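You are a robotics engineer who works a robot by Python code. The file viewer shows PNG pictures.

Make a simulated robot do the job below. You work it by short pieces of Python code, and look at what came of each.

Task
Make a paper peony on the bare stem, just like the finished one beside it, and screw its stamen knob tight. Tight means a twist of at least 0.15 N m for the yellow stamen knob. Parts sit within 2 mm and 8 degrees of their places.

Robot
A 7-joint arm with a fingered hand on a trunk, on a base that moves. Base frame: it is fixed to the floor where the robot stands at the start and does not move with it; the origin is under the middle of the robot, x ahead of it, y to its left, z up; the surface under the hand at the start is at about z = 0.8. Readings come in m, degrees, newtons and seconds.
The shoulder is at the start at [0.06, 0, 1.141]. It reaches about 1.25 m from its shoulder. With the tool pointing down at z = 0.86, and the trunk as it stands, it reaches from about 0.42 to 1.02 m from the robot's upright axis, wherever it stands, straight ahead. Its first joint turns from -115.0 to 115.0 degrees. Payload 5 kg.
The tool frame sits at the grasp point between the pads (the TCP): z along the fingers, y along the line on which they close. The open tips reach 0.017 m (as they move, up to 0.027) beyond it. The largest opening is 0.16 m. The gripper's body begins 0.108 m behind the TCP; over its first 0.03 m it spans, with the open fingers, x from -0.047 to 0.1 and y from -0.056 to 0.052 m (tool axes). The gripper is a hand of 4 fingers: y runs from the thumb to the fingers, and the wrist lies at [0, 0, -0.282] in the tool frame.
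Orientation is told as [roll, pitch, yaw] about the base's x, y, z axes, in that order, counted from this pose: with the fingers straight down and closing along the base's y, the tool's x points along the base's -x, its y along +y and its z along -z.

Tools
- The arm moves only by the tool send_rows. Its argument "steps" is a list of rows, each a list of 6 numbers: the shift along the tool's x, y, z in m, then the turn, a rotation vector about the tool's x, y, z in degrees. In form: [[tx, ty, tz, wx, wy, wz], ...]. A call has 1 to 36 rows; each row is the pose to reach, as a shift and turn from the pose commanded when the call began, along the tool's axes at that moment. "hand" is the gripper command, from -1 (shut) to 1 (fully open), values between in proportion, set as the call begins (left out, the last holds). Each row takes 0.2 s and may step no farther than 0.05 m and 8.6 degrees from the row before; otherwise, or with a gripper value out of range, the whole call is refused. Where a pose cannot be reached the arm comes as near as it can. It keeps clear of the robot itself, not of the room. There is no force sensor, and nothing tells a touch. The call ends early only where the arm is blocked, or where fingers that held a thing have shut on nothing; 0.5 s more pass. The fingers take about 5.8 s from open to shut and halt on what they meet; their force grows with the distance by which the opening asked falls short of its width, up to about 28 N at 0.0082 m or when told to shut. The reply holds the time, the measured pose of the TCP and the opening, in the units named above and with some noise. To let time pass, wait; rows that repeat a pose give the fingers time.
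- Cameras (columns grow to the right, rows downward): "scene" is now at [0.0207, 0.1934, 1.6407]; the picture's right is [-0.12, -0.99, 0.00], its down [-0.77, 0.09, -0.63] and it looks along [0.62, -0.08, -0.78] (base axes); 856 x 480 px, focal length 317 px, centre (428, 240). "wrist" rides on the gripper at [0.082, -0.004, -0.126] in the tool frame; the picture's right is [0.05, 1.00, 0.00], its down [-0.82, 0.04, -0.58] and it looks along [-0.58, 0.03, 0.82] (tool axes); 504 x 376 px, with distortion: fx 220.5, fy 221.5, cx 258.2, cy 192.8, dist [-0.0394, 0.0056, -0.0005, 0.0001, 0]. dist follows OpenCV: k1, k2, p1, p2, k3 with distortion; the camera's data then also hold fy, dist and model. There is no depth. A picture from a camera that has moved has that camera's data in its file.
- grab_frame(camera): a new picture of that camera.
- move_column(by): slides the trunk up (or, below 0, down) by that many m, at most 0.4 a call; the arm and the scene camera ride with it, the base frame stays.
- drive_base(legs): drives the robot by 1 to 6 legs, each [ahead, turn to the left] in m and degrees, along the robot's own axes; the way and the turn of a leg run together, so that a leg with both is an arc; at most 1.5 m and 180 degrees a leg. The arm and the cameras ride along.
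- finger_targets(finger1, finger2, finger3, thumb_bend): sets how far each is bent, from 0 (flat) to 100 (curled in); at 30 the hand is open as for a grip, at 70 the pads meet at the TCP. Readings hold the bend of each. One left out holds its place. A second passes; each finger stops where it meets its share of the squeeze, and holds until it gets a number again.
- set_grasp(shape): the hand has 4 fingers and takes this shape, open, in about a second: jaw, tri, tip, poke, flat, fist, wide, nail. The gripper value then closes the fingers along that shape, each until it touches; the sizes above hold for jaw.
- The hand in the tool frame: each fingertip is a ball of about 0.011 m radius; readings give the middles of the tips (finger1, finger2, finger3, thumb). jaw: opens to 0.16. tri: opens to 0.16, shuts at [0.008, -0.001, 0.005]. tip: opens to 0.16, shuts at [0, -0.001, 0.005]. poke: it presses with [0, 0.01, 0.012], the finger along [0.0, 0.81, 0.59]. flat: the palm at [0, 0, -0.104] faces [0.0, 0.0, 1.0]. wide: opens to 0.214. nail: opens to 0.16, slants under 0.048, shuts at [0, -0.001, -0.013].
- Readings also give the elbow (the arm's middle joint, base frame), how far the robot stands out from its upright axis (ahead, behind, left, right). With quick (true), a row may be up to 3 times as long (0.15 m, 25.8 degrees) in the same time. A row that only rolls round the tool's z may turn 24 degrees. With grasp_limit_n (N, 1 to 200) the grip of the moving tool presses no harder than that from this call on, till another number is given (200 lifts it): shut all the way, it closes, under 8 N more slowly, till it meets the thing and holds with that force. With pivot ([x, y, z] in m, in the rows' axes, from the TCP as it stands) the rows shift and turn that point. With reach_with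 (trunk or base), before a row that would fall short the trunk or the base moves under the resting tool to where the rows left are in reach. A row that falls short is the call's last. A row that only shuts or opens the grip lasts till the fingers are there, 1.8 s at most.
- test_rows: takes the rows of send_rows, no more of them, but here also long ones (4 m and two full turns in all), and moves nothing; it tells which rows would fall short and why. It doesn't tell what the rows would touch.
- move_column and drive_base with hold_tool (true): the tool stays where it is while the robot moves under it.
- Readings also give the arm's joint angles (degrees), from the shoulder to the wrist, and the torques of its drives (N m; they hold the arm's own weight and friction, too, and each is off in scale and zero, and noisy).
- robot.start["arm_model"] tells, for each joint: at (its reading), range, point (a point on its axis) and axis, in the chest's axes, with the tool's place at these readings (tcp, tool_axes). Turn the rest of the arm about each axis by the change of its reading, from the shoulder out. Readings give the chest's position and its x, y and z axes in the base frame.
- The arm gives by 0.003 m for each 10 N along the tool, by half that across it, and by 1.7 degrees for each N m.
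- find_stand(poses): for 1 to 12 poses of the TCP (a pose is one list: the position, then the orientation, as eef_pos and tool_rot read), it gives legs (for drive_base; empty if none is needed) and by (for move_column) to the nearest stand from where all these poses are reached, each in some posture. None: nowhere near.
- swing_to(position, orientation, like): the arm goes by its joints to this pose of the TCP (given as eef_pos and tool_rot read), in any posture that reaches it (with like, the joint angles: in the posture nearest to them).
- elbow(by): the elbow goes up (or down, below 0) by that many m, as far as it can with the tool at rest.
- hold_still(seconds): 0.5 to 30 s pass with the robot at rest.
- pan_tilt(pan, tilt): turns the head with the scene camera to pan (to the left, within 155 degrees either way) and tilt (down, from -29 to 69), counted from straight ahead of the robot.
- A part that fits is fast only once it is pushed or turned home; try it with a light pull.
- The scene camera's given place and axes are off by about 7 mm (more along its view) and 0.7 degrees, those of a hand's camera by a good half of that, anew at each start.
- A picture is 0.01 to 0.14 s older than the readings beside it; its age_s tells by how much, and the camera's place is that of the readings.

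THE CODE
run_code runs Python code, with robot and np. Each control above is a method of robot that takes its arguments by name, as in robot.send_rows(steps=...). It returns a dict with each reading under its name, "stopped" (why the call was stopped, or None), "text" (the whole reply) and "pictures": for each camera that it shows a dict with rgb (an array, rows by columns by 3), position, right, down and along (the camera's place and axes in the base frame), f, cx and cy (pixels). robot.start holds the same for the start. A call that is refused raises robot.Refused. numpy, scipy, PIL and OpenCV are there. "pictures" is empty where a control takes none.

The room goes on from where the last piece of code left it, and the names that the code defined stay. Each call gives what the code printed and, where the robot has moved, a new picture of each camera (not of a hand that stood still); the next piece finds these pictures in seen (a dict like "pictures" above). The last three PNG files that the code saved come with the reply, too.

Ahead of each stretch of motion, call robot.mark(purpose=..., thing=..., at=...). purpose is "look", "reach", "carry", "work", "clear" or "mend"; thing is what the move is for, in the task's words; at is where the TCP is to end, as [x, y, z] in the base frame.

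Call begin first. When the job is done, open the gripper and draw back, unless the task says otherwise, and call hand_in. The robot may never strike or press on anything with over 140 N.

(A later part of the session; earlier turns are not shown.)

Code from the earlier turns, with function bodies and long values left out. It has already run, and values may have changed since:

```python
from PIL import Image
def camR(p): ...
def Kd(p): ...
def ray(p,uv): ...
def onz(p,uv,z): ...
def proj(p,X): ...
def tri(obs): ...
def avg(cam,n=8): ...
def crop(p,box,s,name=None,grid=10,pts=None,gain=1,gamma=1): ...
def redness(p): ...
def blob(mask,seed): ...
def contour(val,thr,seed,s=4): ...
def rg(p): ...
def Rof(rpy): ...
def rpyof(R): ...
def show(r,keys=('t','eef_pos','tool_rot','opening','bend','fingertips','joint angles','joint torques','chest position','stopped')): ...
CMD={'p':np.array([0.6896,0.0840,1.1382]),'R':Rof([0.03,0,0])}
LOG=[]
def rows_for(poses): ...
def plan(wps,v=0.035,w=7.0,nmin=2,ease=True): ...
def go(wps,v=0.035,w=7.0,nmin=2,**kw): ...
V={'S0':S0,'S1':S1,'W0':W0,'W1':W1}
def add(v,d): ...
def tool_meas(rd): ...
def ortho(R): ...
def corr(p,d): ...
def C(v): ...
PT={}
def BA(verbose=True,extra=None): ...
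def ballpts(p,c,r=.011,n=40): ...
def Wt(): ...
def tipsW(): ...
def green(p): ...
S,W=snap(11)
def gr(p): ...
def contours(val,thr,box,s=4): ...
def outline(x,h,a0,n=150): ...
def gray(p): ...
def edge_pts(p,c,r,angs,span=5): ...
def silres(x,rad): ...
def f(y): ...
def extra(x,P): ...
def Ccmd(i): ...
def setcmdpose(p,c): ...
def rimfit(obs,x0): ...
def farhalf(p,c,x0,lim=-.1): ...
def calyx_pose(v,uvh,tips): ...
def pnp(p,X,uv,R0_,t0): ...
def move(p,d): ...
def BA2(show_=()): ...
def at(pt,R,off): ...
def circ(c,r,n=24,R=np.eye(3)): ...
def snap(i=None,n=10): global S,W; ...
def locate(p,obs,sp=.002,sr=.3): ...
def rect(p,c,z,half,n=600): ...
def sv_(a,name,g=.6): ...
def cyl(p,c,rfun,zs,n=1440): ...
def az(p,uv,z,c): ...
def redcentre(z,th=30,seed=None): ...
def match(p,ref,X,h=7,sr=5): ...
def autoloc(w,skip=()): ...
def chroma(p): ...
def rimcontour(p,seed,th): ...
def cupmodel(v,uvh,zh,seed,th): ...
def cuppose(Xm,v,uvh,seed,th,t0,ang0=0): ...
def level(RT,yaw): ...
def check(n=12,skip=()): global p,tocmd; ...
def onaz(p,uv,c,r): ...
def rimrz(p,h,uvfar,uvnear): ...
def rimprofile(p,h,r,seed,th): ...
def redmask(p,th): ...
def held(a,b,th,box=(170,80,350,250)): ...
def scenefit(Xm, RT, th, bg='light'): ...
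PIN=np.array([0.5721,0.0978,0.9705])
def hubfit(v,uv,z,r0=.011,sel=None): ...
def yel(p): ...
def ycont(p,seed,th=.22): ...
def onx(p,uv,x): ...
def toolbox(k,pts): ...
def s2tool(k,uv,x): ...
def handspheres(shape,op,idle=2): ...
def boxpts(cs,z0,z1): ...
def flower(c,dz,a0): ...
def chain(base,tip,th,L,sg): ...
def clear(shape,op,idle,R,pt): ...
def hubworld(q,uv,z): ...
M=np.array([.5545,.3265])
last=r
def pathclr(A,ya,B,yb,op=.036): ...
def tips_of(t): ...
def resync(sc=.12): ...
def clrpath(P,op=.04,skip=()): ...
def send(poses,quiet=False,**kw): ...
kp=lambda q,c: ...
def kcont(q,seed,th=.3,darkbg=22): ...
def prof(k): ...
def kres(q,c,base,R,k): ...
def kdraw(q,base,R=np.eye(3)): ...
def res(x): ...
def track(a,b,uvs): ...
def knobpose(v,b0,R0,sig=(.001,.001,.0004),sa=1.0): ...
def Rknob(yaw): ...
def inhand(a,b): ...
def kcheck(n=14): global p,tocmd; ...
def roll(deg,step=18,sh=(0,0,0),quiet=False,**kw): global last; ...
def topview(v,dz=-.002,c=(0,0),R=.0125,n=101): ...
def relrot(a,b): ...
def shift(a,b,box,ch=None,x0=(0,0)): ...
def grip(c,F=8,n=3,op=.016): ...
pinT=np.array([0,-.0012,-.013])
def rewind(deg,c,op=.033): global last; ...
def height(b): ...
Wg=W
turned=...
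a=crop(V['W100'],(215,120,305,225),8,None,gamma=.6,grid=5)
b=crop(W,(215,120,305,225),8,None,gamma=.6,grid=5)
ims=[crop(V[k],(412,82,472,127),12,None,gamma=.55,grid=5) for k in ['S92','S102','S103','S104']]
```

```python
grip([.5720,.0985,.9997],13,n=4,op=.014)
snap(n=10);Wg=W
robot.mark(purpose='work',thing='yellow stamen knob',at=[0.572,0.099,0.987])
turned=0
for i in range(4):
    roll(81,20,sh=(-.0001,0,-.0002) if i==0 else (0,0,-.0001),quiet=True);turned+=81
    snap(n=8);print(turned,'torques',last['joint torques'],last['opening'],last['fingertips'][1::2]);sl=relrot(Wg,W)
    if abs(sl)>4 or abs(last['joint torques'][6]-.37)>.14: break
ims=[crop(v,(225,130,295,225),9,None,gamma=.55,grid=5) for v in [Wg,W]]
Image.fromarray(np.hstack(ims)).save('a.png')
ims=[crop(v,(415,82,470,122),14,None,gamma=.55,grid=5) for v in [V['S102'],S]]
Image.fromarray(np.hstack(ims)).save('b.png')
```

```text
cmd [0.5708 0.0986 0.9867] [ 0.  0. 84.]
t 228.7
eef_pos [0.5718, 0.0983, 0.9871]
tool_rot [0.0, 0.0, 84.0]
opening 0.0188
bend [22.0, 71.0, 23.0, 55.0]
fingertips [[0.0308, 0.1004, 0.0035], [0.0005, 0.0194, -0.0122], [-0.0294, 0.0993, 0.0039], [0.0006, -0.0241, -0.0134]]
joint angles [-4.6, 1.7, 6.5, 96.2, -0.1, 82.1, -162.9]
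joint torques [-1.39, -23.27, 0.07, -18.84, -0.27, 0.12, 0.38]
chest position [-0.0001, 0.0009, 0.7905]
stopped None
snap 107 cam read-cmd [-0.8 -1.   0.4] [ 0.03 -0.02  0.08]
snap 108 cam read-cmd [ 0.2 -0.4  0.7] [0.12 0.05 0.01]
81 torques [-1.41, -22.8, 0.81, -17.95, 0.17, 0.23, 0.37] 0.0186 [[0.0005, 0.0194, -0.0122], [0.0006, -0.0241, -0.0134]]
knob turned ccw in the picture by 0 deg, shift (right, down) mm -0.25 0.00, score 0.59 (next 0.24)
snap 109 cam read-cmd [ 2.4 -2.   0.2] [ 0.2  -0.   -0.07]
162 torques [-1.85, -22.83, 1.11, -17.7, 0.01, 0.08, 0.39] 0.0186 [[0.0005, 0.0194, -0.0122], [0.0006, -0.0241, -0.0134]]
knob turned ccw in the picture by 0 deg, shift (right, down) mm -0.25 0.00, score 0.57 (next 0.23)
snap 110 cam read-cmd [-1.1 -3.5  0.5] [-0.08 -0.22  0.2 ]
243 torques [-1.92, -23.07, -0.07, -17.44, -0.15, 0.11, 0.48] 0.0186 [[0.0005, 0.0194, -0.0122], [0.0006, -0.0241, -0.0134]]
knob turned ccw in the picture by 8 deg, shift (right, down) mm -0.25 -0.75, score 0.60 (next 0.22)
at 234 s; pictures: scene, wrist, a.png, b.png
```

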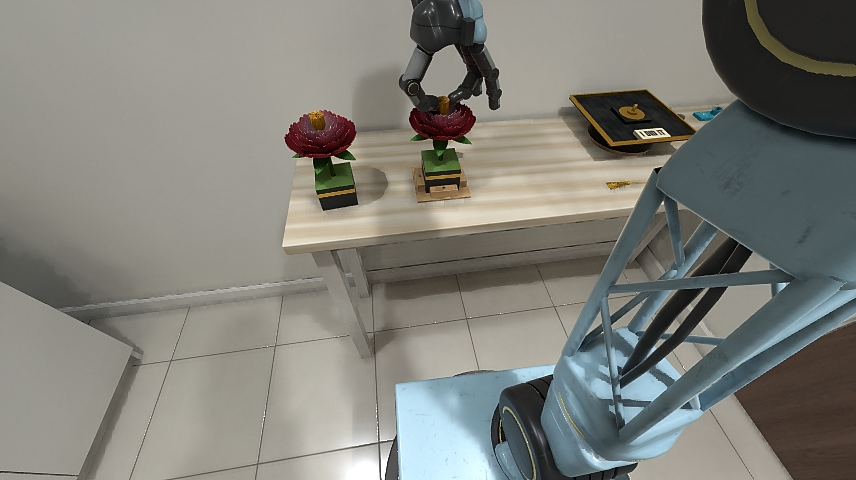

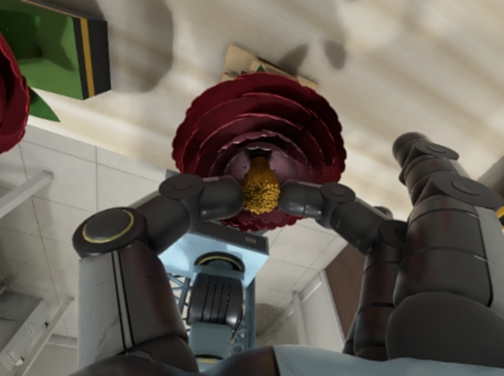

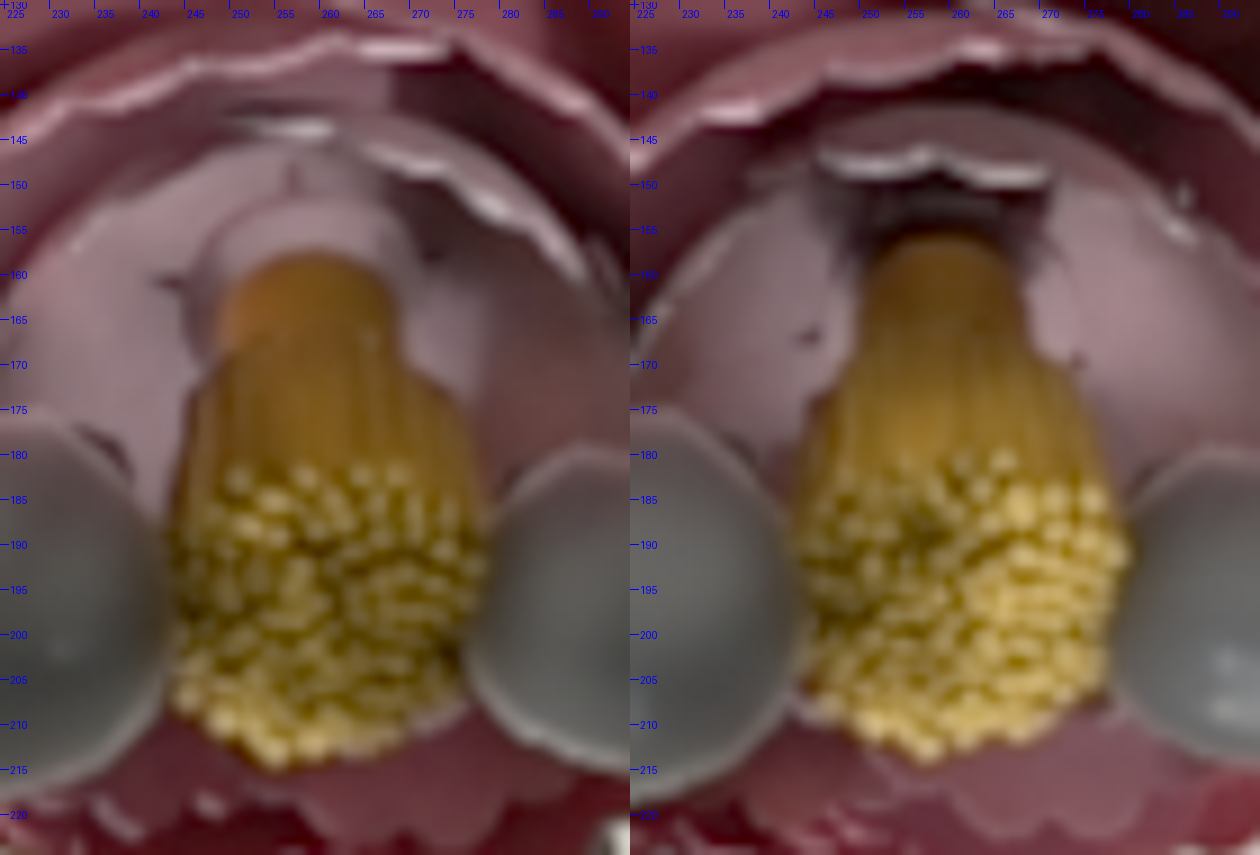

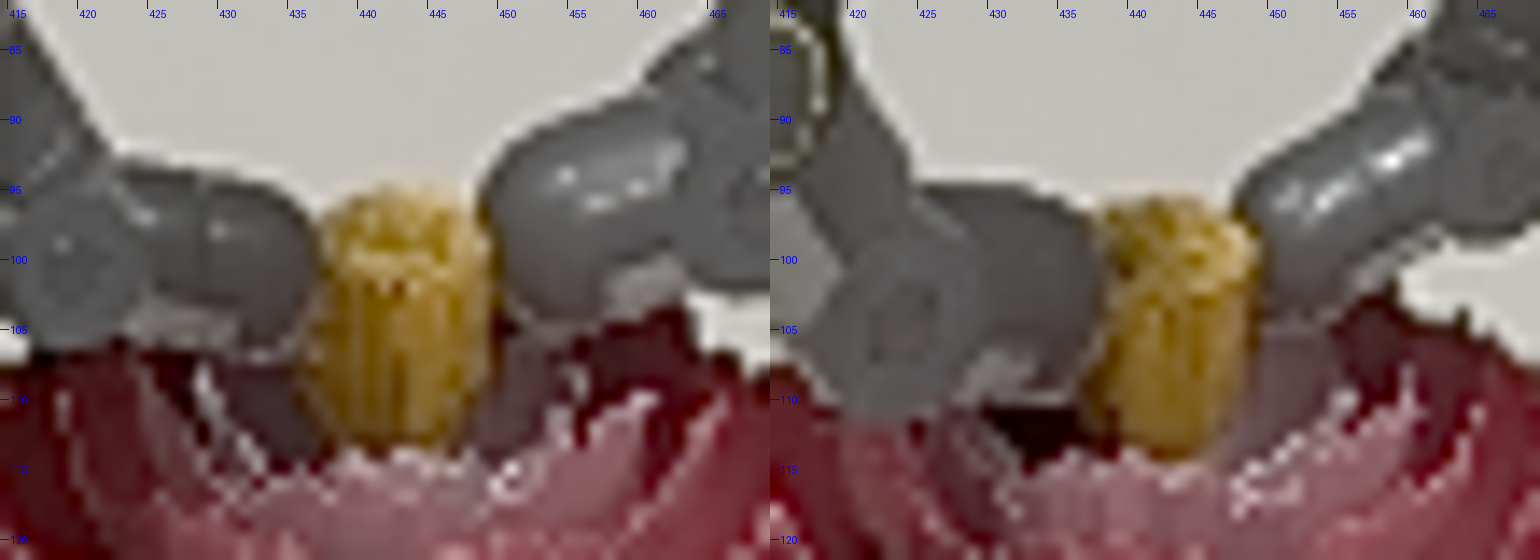

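```python
T7=np.array([r['joint torques'][6] for c,r in LOG if 'joint torques' in r and r['t']>100][:-1]);print('free j7',T7.mean(),T7.std(),len(T7))
c=CMD['p']+CMD['R']@pinT
send([at(c+[0,0,-z],CMD['R'],pinT) for z in(.0003,.0006,.0006)],hand=-1,grasp_limit_n=200)
snap(n=8);relrot(Wg,W);Wh=W
roll(14,5)
snap(n=10);relrot(Wh,W)
ims=[crop(v,(215,150,305,230),6,None,gamma=.55,grid=5) for v in [V['W110'],Wh,W]]
Image.fromarray(np.hstack(ims)).save('a.png')
ims=[crop(v,(412,82,472,122),13,None,gamma=.55,grid=5) for v in [V['S110'],S]]
Image.fromarray(np.hstack(ims)).save('b.png')
```

```text
free j7 0.366875 0.04709946257655176 64
cmd [0.5723 0.0974 0.9857] [   0.    0. -159.]
t 234.4
eef_pos [0.5723, 0.0987, 0.986]
tool_rot [0.2, 0.1, -158.6]
opening 0.0181
bend [26.0, 71.0, 27.0, 55.0]
fingertips [[0.03, 0.095, 0.0057], [0.0005, 0.0194, -0.0122], [-0.0297, 0.0952, 0.0038], [-0.0004, -0.0226, -0.0139]]
joint angles [-8.3, 1.6, 2.7, 96.4, -0.3, 81.9, 79.6]
joint torques [-2.57, -23.36, 0.62, -18.04, 0.03, -0.28, 0.54]
chest position [-0.0001, 0.0008, 0.7906]
stopped None
snap 111 cam read-cmd [-2.7 -1.7  0.8] [-0.11 -0.19  0.42]
knob turned ccw in the picture by 9 deg, shift (right, down) mm 0.25 -0.50, score 0.58 (next 0.25)
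cmd [0.572  0.0973 0.9857] [   0.    0. -173.] pinch [0.5719 0.0985 0.9987]
t 235.8
eef_pos [0.5727, 0.0968, 0.9875]
tool_rot [0.2, 0.1, -172.6]
opening 0.0181
bend [27.0, 71.0, 27.0, 55.0]
fingertips [[0.03, 0.095, 0.0057], [0.0005, 0.0194, -0.0122], [-0.0297, 0.0952, 0.0038], [-0.0004, -0.0226, -0.0139]]
joint angles [-8.5, 1.7, 2.4, 96.2, -0.2, 81.9, 93.5]
joint torques [-2.07, -23.1, -0.11, -18.19, 0.1, -0.14, 0.65]
chest position [-0.0001, 0.0009, 0.7906]
stopped None
snap 112 cam read-cmd [-1.5 -1.6  0.6] [-0.12 -0.15  0.48]
knob turned ccw in the picture by 2 deg, shift (right, down) mm 0.00 0.00, score 0.74 (next 0.23)
at 236 s; pictures: scene, wrist, a.png, b.png
```

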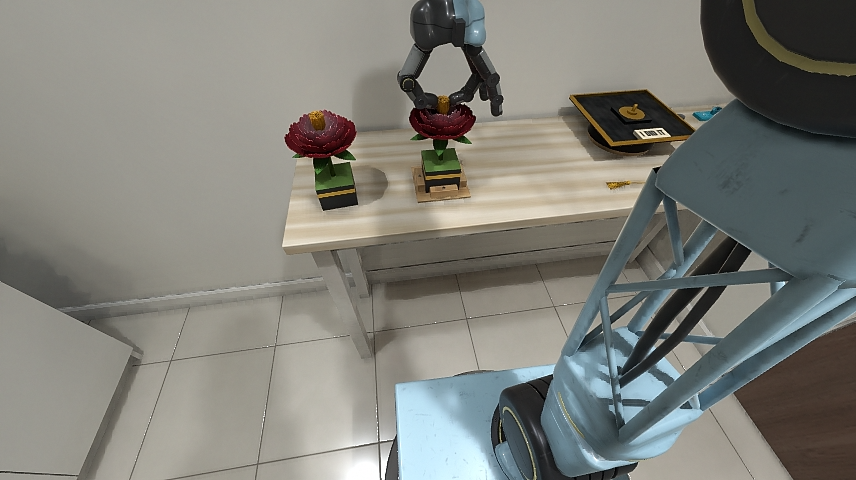

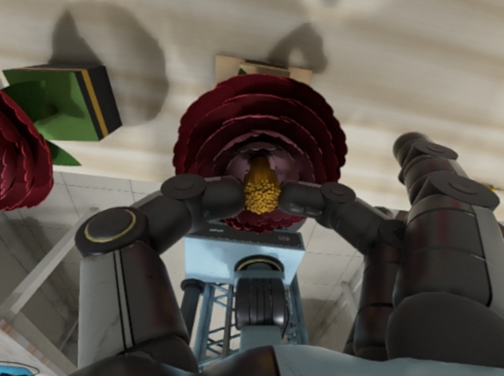

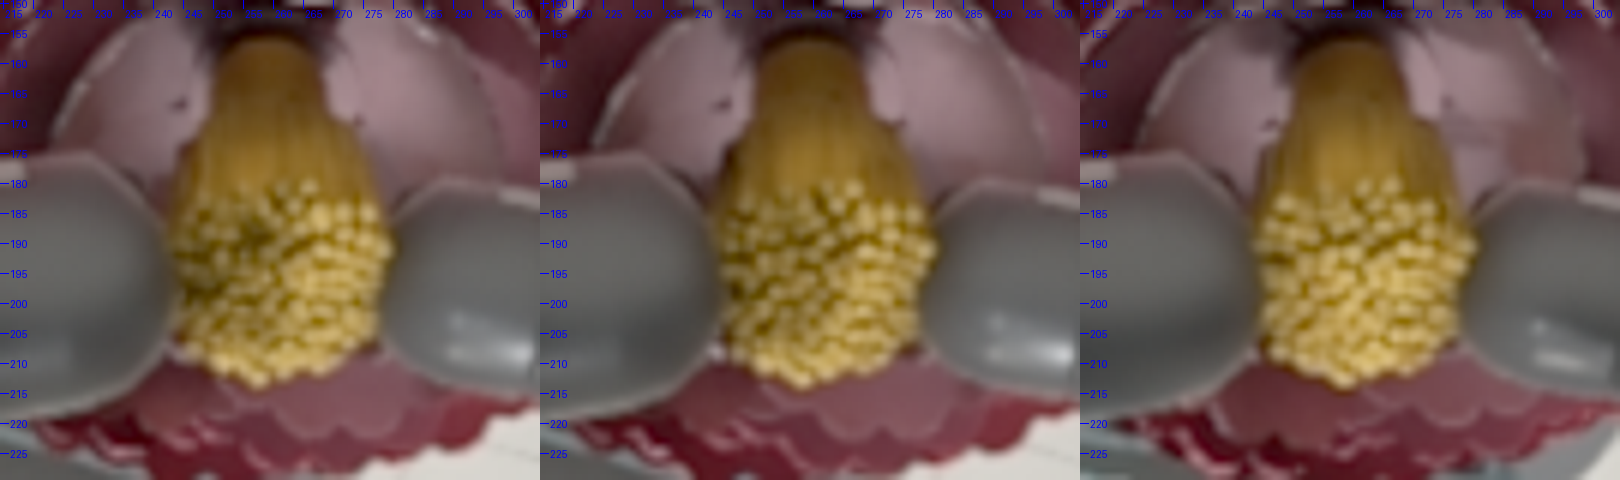

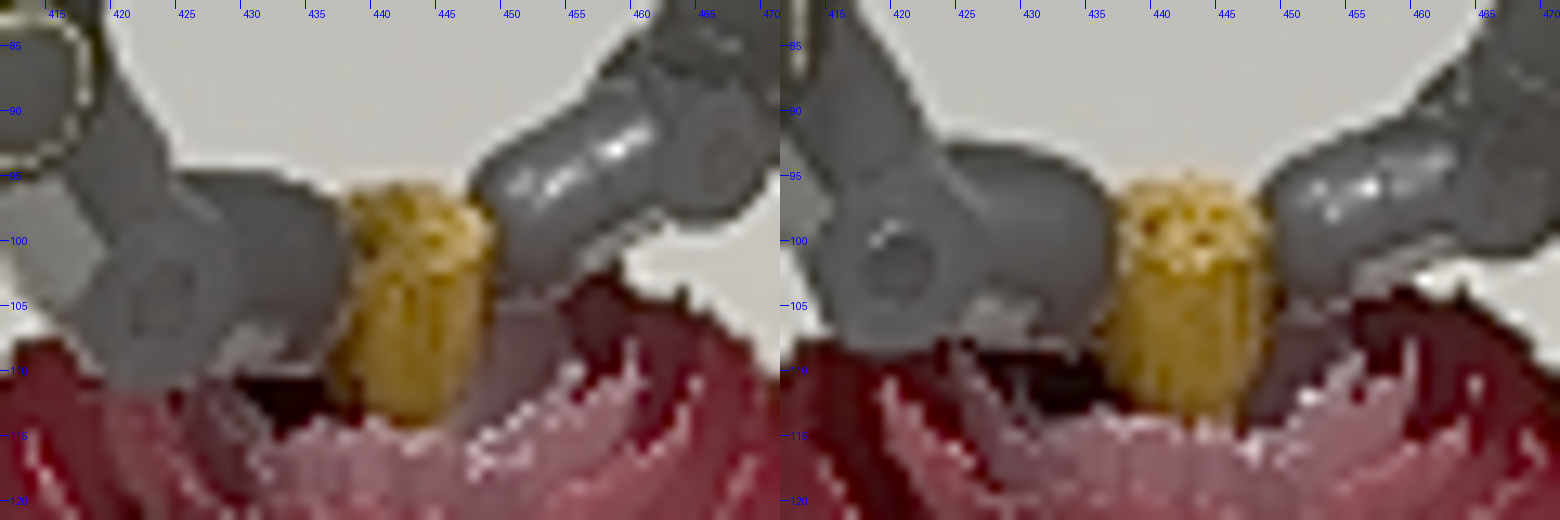

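```python
rs=[robot.hold_still(seconds=.5) for i in range(4)]
for r in rs: print(r['t'],r['joint torques'],r['tool_rot'],r['opening'])
v=[last['joint torques'][6]]+[r['joint torques'][6] for r in rs];print('twist',np.mean(v)-T7.mean(),'+-',T7.std()/np.sqrt(len(v)))
last=rs[-1];Wi=W;snap(n=10);relrot(Wi,W)
```

```text
236.3 [-1.34, -23.16, 0.01, -18.0, -0.02, -0.21, 0.61] [0.1, 0.1, -172.6] 0.0181
236.8 [-1.4, -22.69, -0.1, -17.97, -0.08, -0.19, 0.6] [0.1, 0.1, -172.6] 0.0181
237.3 [-1.94, -22.96, 0.52, -18.3, -0.05, -0.21, 0.56] [0.1, 0.1, -172.6] 0.0181
237.8 [-1.55, -23.17, 0.04, -18.13, -0.07, -0.19, 0.6] [0.1, 0.1, -172.6] 0.0181
twist 0.23712499999999997 +- 0.021063520004975425
snap 113 cam read-cmd [-1.5 -1.6  0.7] [-0.11 -0.16  0.51]
knob turned ccw in the picture by 0 deg, shift (right, down) mm 0.00 0.00, score 0.93 (next 0.27)
at 238 s; pictures: scene, wrist
```

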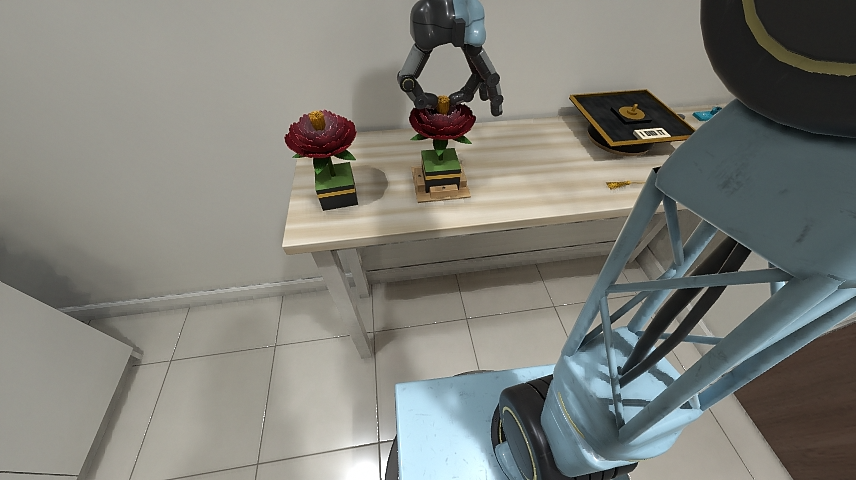

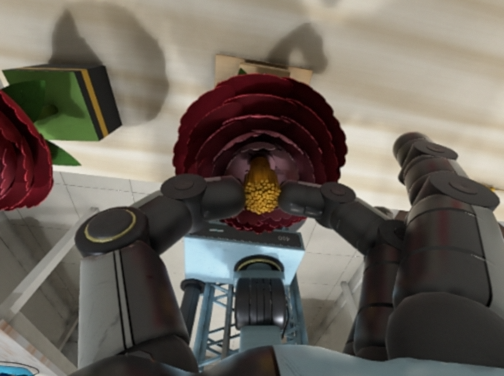

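```python
Wi=W
roll(7,4)
r=robot.hold_still(seconds=.5);print(r['joint torques'],r['tool_rot']);print('twist',(last['joint torques'][6]+r['joint torques'][6])/2-T7.mean())
snap(n=10);relrot(Wi,W)
```

```text
cmd [0.5719 0.0973 0.9857] [  0.   0. 180.] pinch [0.5719 0.0985 0.9987]
t 238.7
eef_pos [0.5725, 0.0968, 0.9874]
tool_rot [0.3, 0.4, -179.4]
opening 0.0181
bend [27.0, 71.0, 27.0, 55.0]
fingertips [[0.03, 0.095, 0.0057], [0.0005, 0.0194, -0.0122], [-0.0297, 0.0952, 0.0038], [-0.0004, -0.0226, -0.0139]]
joint angles [-8.7, 1.6, 2.4, 96.3, -0.4, 81.8, 100.4]
joint torques [-1.52, -23.01, 0.14, -18.17, -0.18, -0.12, 0.48]
chest position [-0.0001, 0.0009, 0.7906]
stopped None
[-1.46, -22.27, -0.43, -18.12, -0.12, -0.18, 0.72] [0.3, 0.4, -179.4]
twist 0.23312499999999997
snap 114 cam read-cmd [-1.1 -0.9  2.2] [-0.34 -0.28  0.75]
knob turned ccw in the picture by 0 deg, shift (right, down) mm 0.00 0.00, score 0.86 (next 0.27)
at 239 s; pictures: scene, wrist
```

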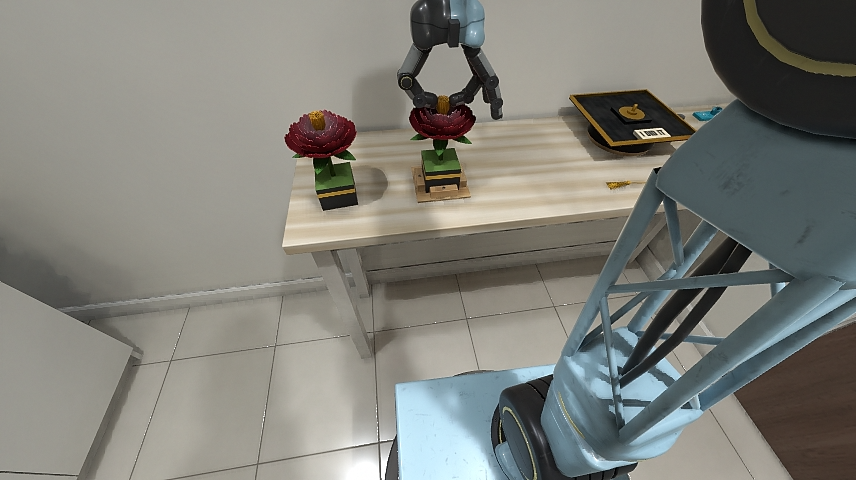

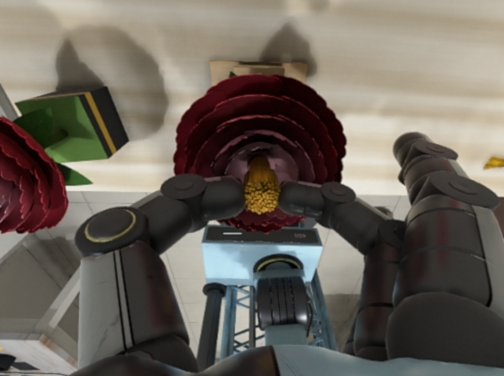

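```python
rs=[robot.hold_still(seconds=.5) for i in range(4)]
v=[.48,.72]+[r['joint torques'][6] for r in rs];print(v,'twist',np.mean(v)-T7.mean())
ims=[crop(V[k],(402,85,482,205),5,None,gamma=.6,grid=10) for k in ['S79','S110','S112','S114']]
Image.fromarray(np.hstack(ims)).save('a.png')
def dif(a,b): return np.array(Image.fromarray(np.clip(128+3*(V[a]['rgb']-V[b]['rgb']),0,255).astype(np.uint8)).crop((402,85,482,205)).resize((480,720),Image.BICUBIC))
Image.fromarray(np.hstack([dif('S110','S104'),dif('S112','S110'),dif('S114','S112')])).save('b.png')
for k in ['S104','S110','S112','S114']: print(k,'pot',shift(V['S79'],V[k],(418,165,462,185)),'leafL',shift(V['S79'],V[k],(408,132,424,143)),'leafR',shift(V['S79'],V[k],(455,135,473,147)),'leafN',shift(V['S79'],V[k],(432,143,446,156)))
```

```text
[0.48, 0.72, 0.71, 0.68, 0.67, 0.69] twist 0.2914583333333333
S104 pot [-0.05 -0.05] leafL [-0.54 -0.06] leafR [-0.52 -0.07] leafN [-0.64 -0.04]
S110 pot [-0.05 -0.09] leafL [-0.21  0.23] leafR [-0.08 -0.32] leafN [-0.15  0.05]
S112 pot [-0.07 -0.35] leafL [-0.07 -0.29] leafR [-0.37 -0.78] leafN [-0.21 -0.24]
S114 pot [-0.08 -0.35] leafL [-0.09 -0.29] leafR [-0.39 -0.79] leafN [-0.19 -0.33]
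at 241 s; pictures: scene, wrist, a.png, b.png
```

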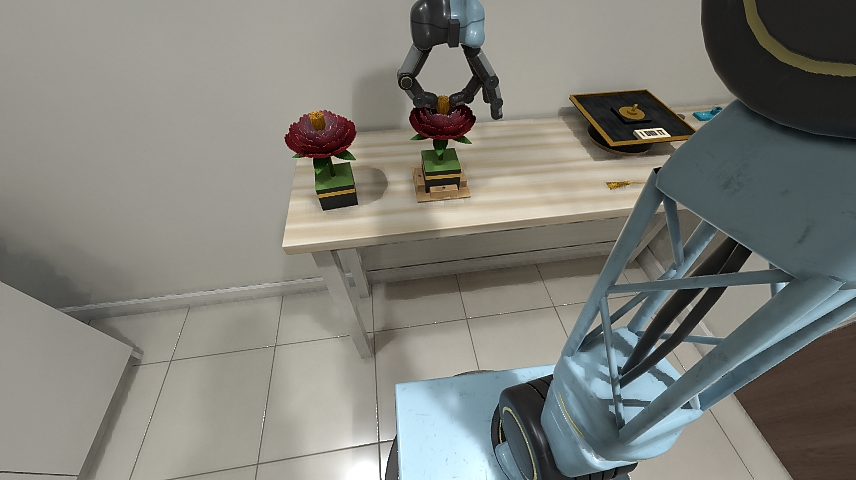

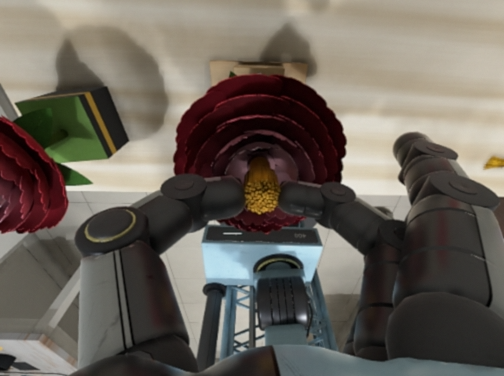

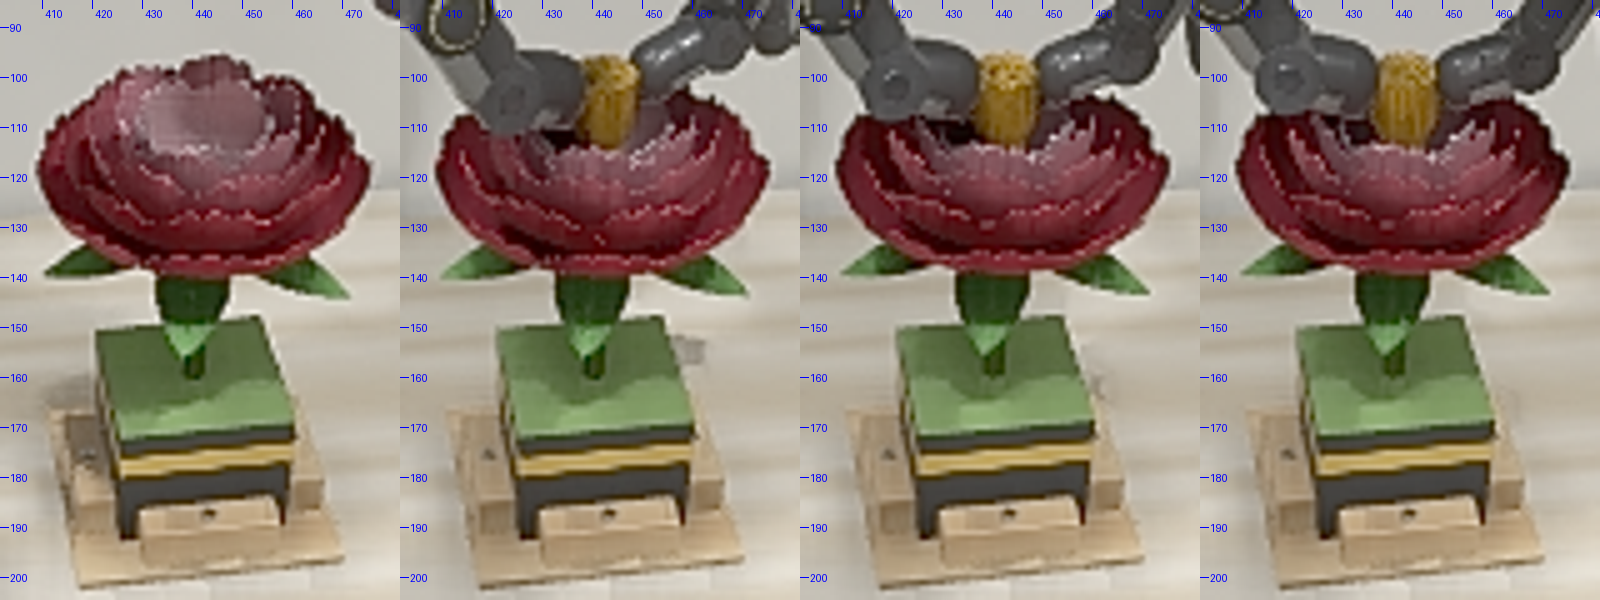

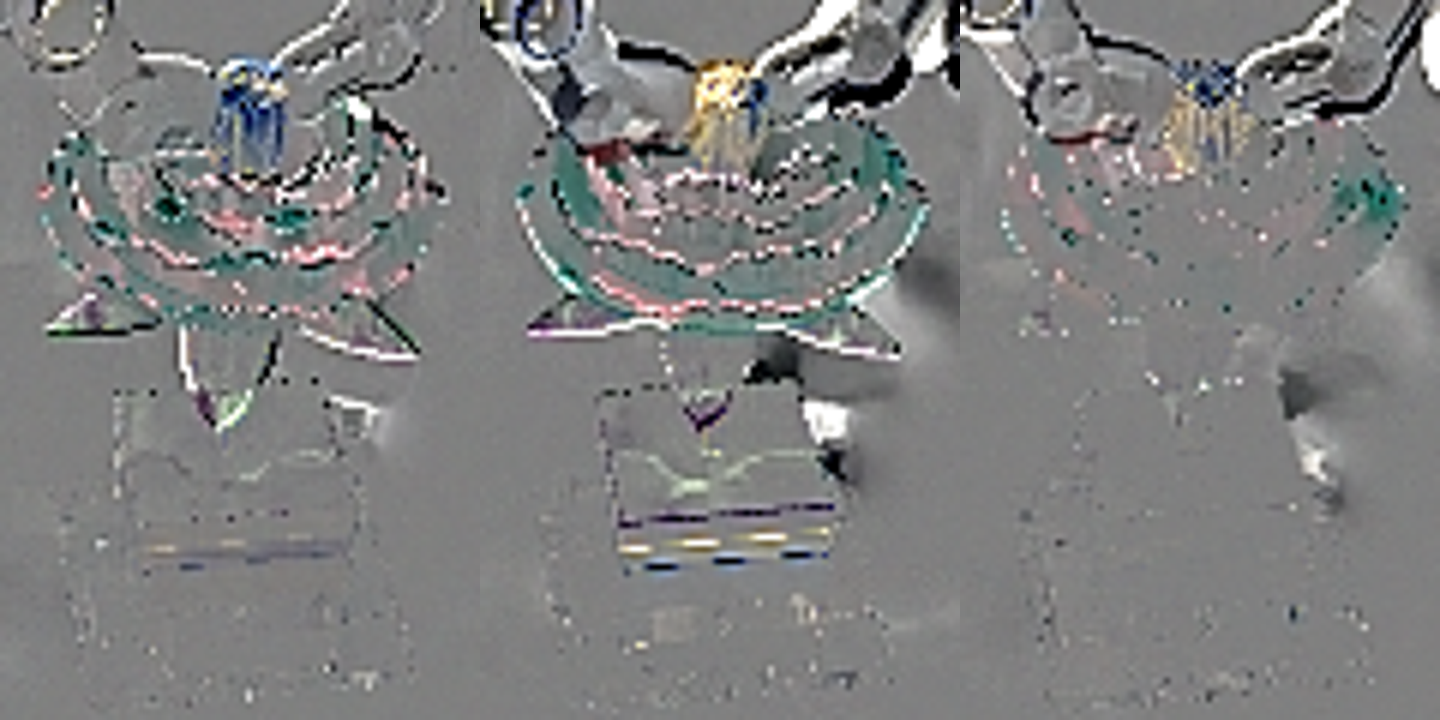

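```python
robot.mark(purpose='clear',thing='yellow stamen knob',at=[0.55,0.097,1.10])
p0=CMD['p'].copy();R=CMD['R'].copy()
P=[(p0+d,R) for d in ([0,0,0.0001],[0,0,.0003],[0,0,.001],[0,0,.006],[0,0,.018],[-.002,0,.038],[-.007,0,.062],[-.013,0,.086],[-.019,0,.105],[-.022,0,.114])]
t=robot.test_rows(steps=rows_for(P))['text'];print(t)
if 'every row' in t:
    send(P,hand=1)
    snap(n=16);q=C(S)
    crop(S,(275,80,490,220),7,'a.png',gamma=.65,grid=0)
    a=crop(S,(402,85,482,150),10,None,gamma=.6,pts=np.vstack([proj(q,circ(np.r_[PIN[:2],z],r,n=40)) for r,z in[(.065,.965),(.055,.975),(.0445,.982),(.035,.9865),(.012,.999)]]))
    b=crop(S,(280,100,360,165),10,None,gamma=.6,pts=np.vstack([proj(q,circ(np.r_[M,z-.0045],r,n=40)) for r,z in[(.065,.965),(.055,.975),(.0445,.982),(.035,.9865),(.012,.999)]]))
    Image.fromarray(np.hstack([a,b])).save('b.png')
    u=np.round(proj(C(W),PIN)).astype(int);crop(W,(u[0]-65,u[1]-65,u[0]+65,u[1]+65),7,'c.png',gamma=.6)
```

```text
every row is in reach
fingertips at the last pose, as now bent (base frame): [[0.579, 0.002, 1.095], [0.549, 0.078, 1.112], [0.519, 0.002, 1.096], [0.549, 0.12, 1.114]]
cmd [0.5499 0.0973 1.0997] [  0.   0. 180.]
t 248.2
eef_pos [0.5513, 0.0975, 1.0997]
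tool_rot [-0.1, 0.0, 180.0]
opening 0.16
bend [1.0, 30.0, 2.0, 29.0]
fingertips [[0.0299, 0.1253, -0.0149], [-0.0001, 0.0907, 0.0076], [-0.0305, 0.1215, -0.0128], [-0.0001, -0.0928, 0.0038]]
joint angles [-8.7, 0.3, 2.6, 83.7, 0.0, 96.0, 101.3]
joint torques [-1.72, -20.14, 0.22, -16.39, -0.41, 0.09, 0.46]
chest position [-0.0002, 0.0009, 0.7906]
stopped None
snap 115 cam read-cmd [ 0.1 -1.8  0.5] [ 0.02 -0.04  0.03]
at 248 s; pictures: scene, wrist, a.png, b.png, c.png
```

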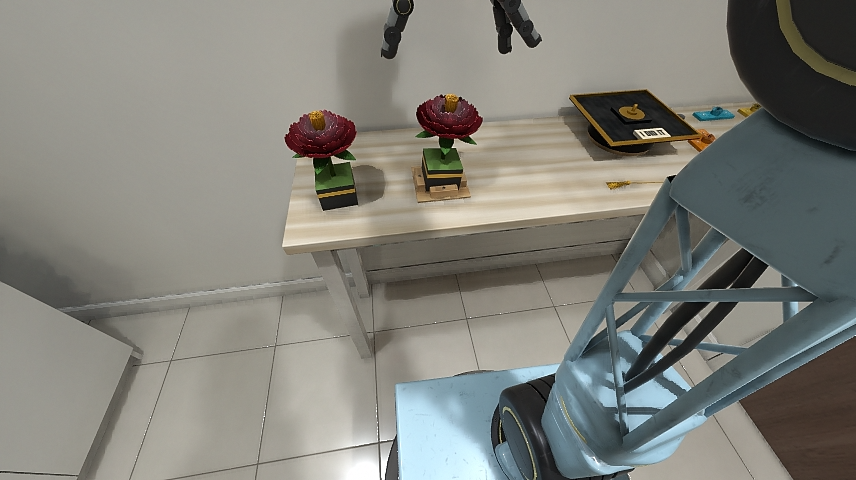

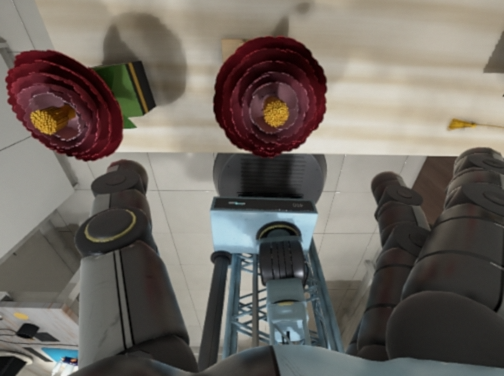

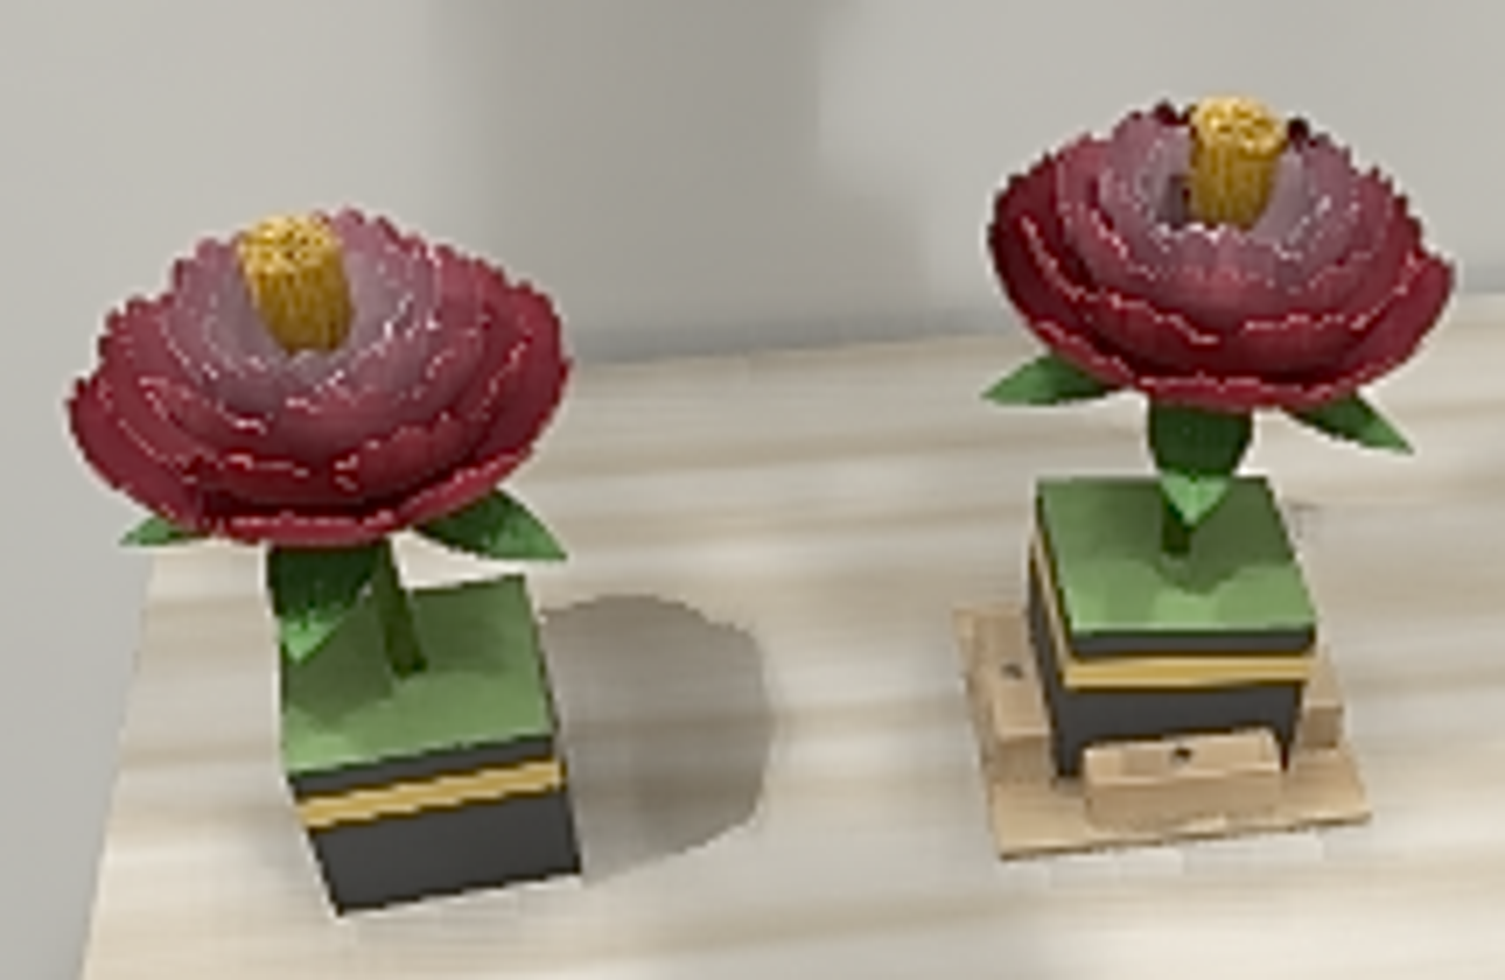

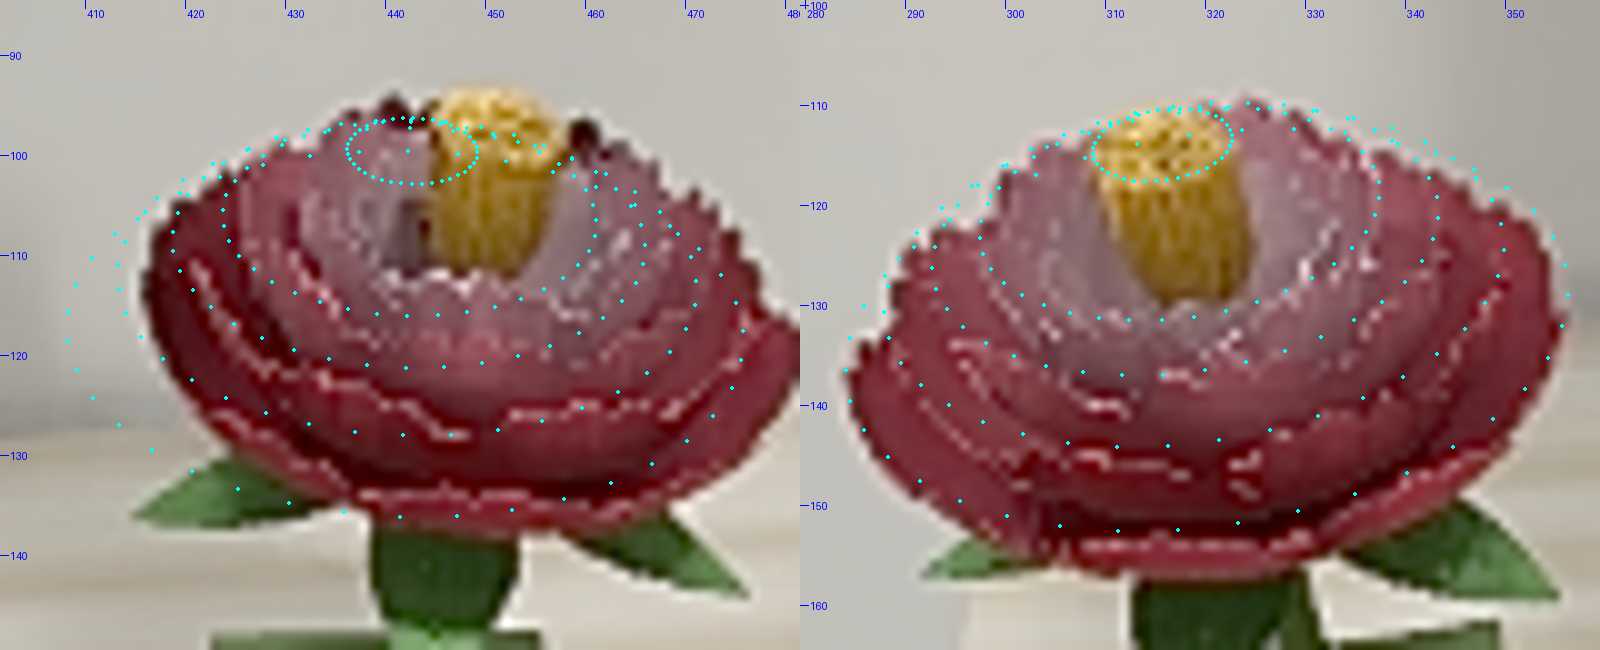

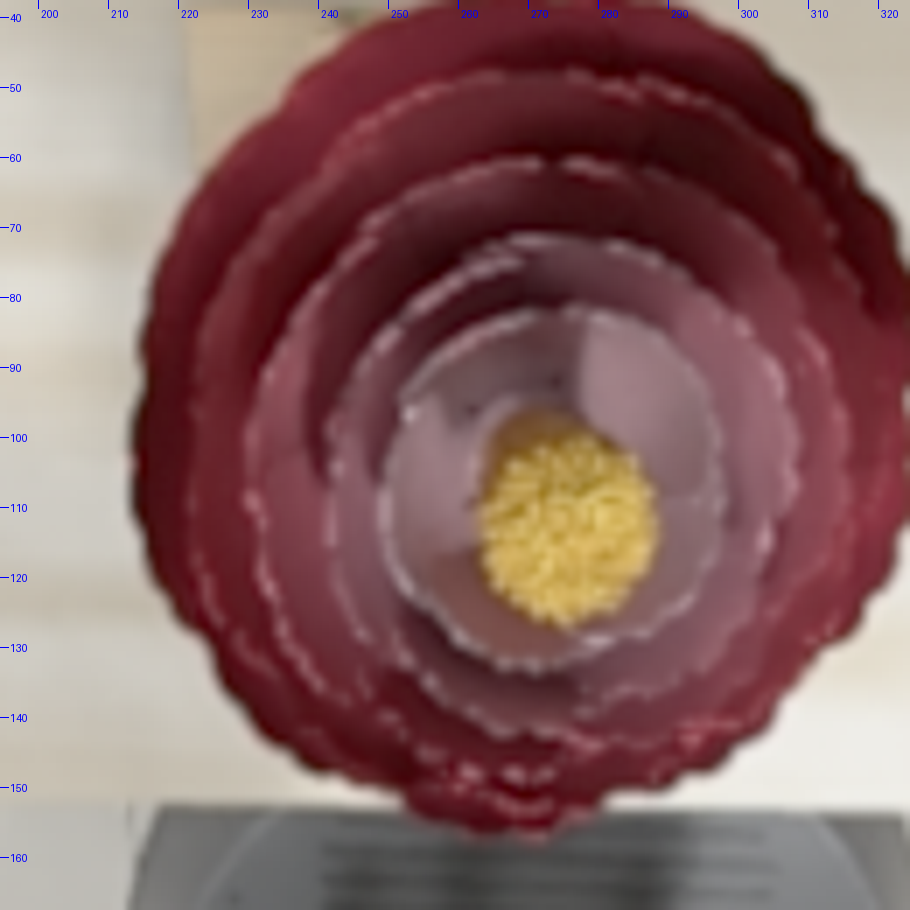

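```python
S0_=S;snap(n=16);print('still?',shift(S0_,S,(420,88,480,140)))
q=C(S);w=C(W)
KT,e=tri([(q,np.array([450.9,96.8])),(w,np.array([275.7,114.0]))]);print('knob top',KT,e)
ims=[crop(v,(405,140,475,205),11,None,gamma=.6,grid=5,pts=proj(q,np.array([PT[k] for k in['potFL','potFR','potNR','potNL']]))) for v in [V['S79'],S]]
Image.fromarray(np.hstack(ims)).save('a.png')
print('board',shift(V['S79'],S,(415,190,468,204)),'model',shift(V['S59'],S,(283,105,360,212)))
Image.fromarray(np.hstack([crop(V['W82'],(0,20,200,260),4,None,grid=0,gamma=.6),crop(V['W80'],(50,0,210,160),6,None,grid=0,gamma=.6)])).save('b.png')
```

```text
snap 116 cam read-cmd [ 0.1 -1.8  0.5] [ 0.02 -0.04  0.03]
still? [ 0. -0.]
knob top [0.5709 0.0829 1.0041] [array([ 0.1, -0. ]), array([-0.2, -0. ])]
board [-0.03 -0.06] model [ 0.04 -0.01]
at 248 s; pictures: a.png, b.png
```

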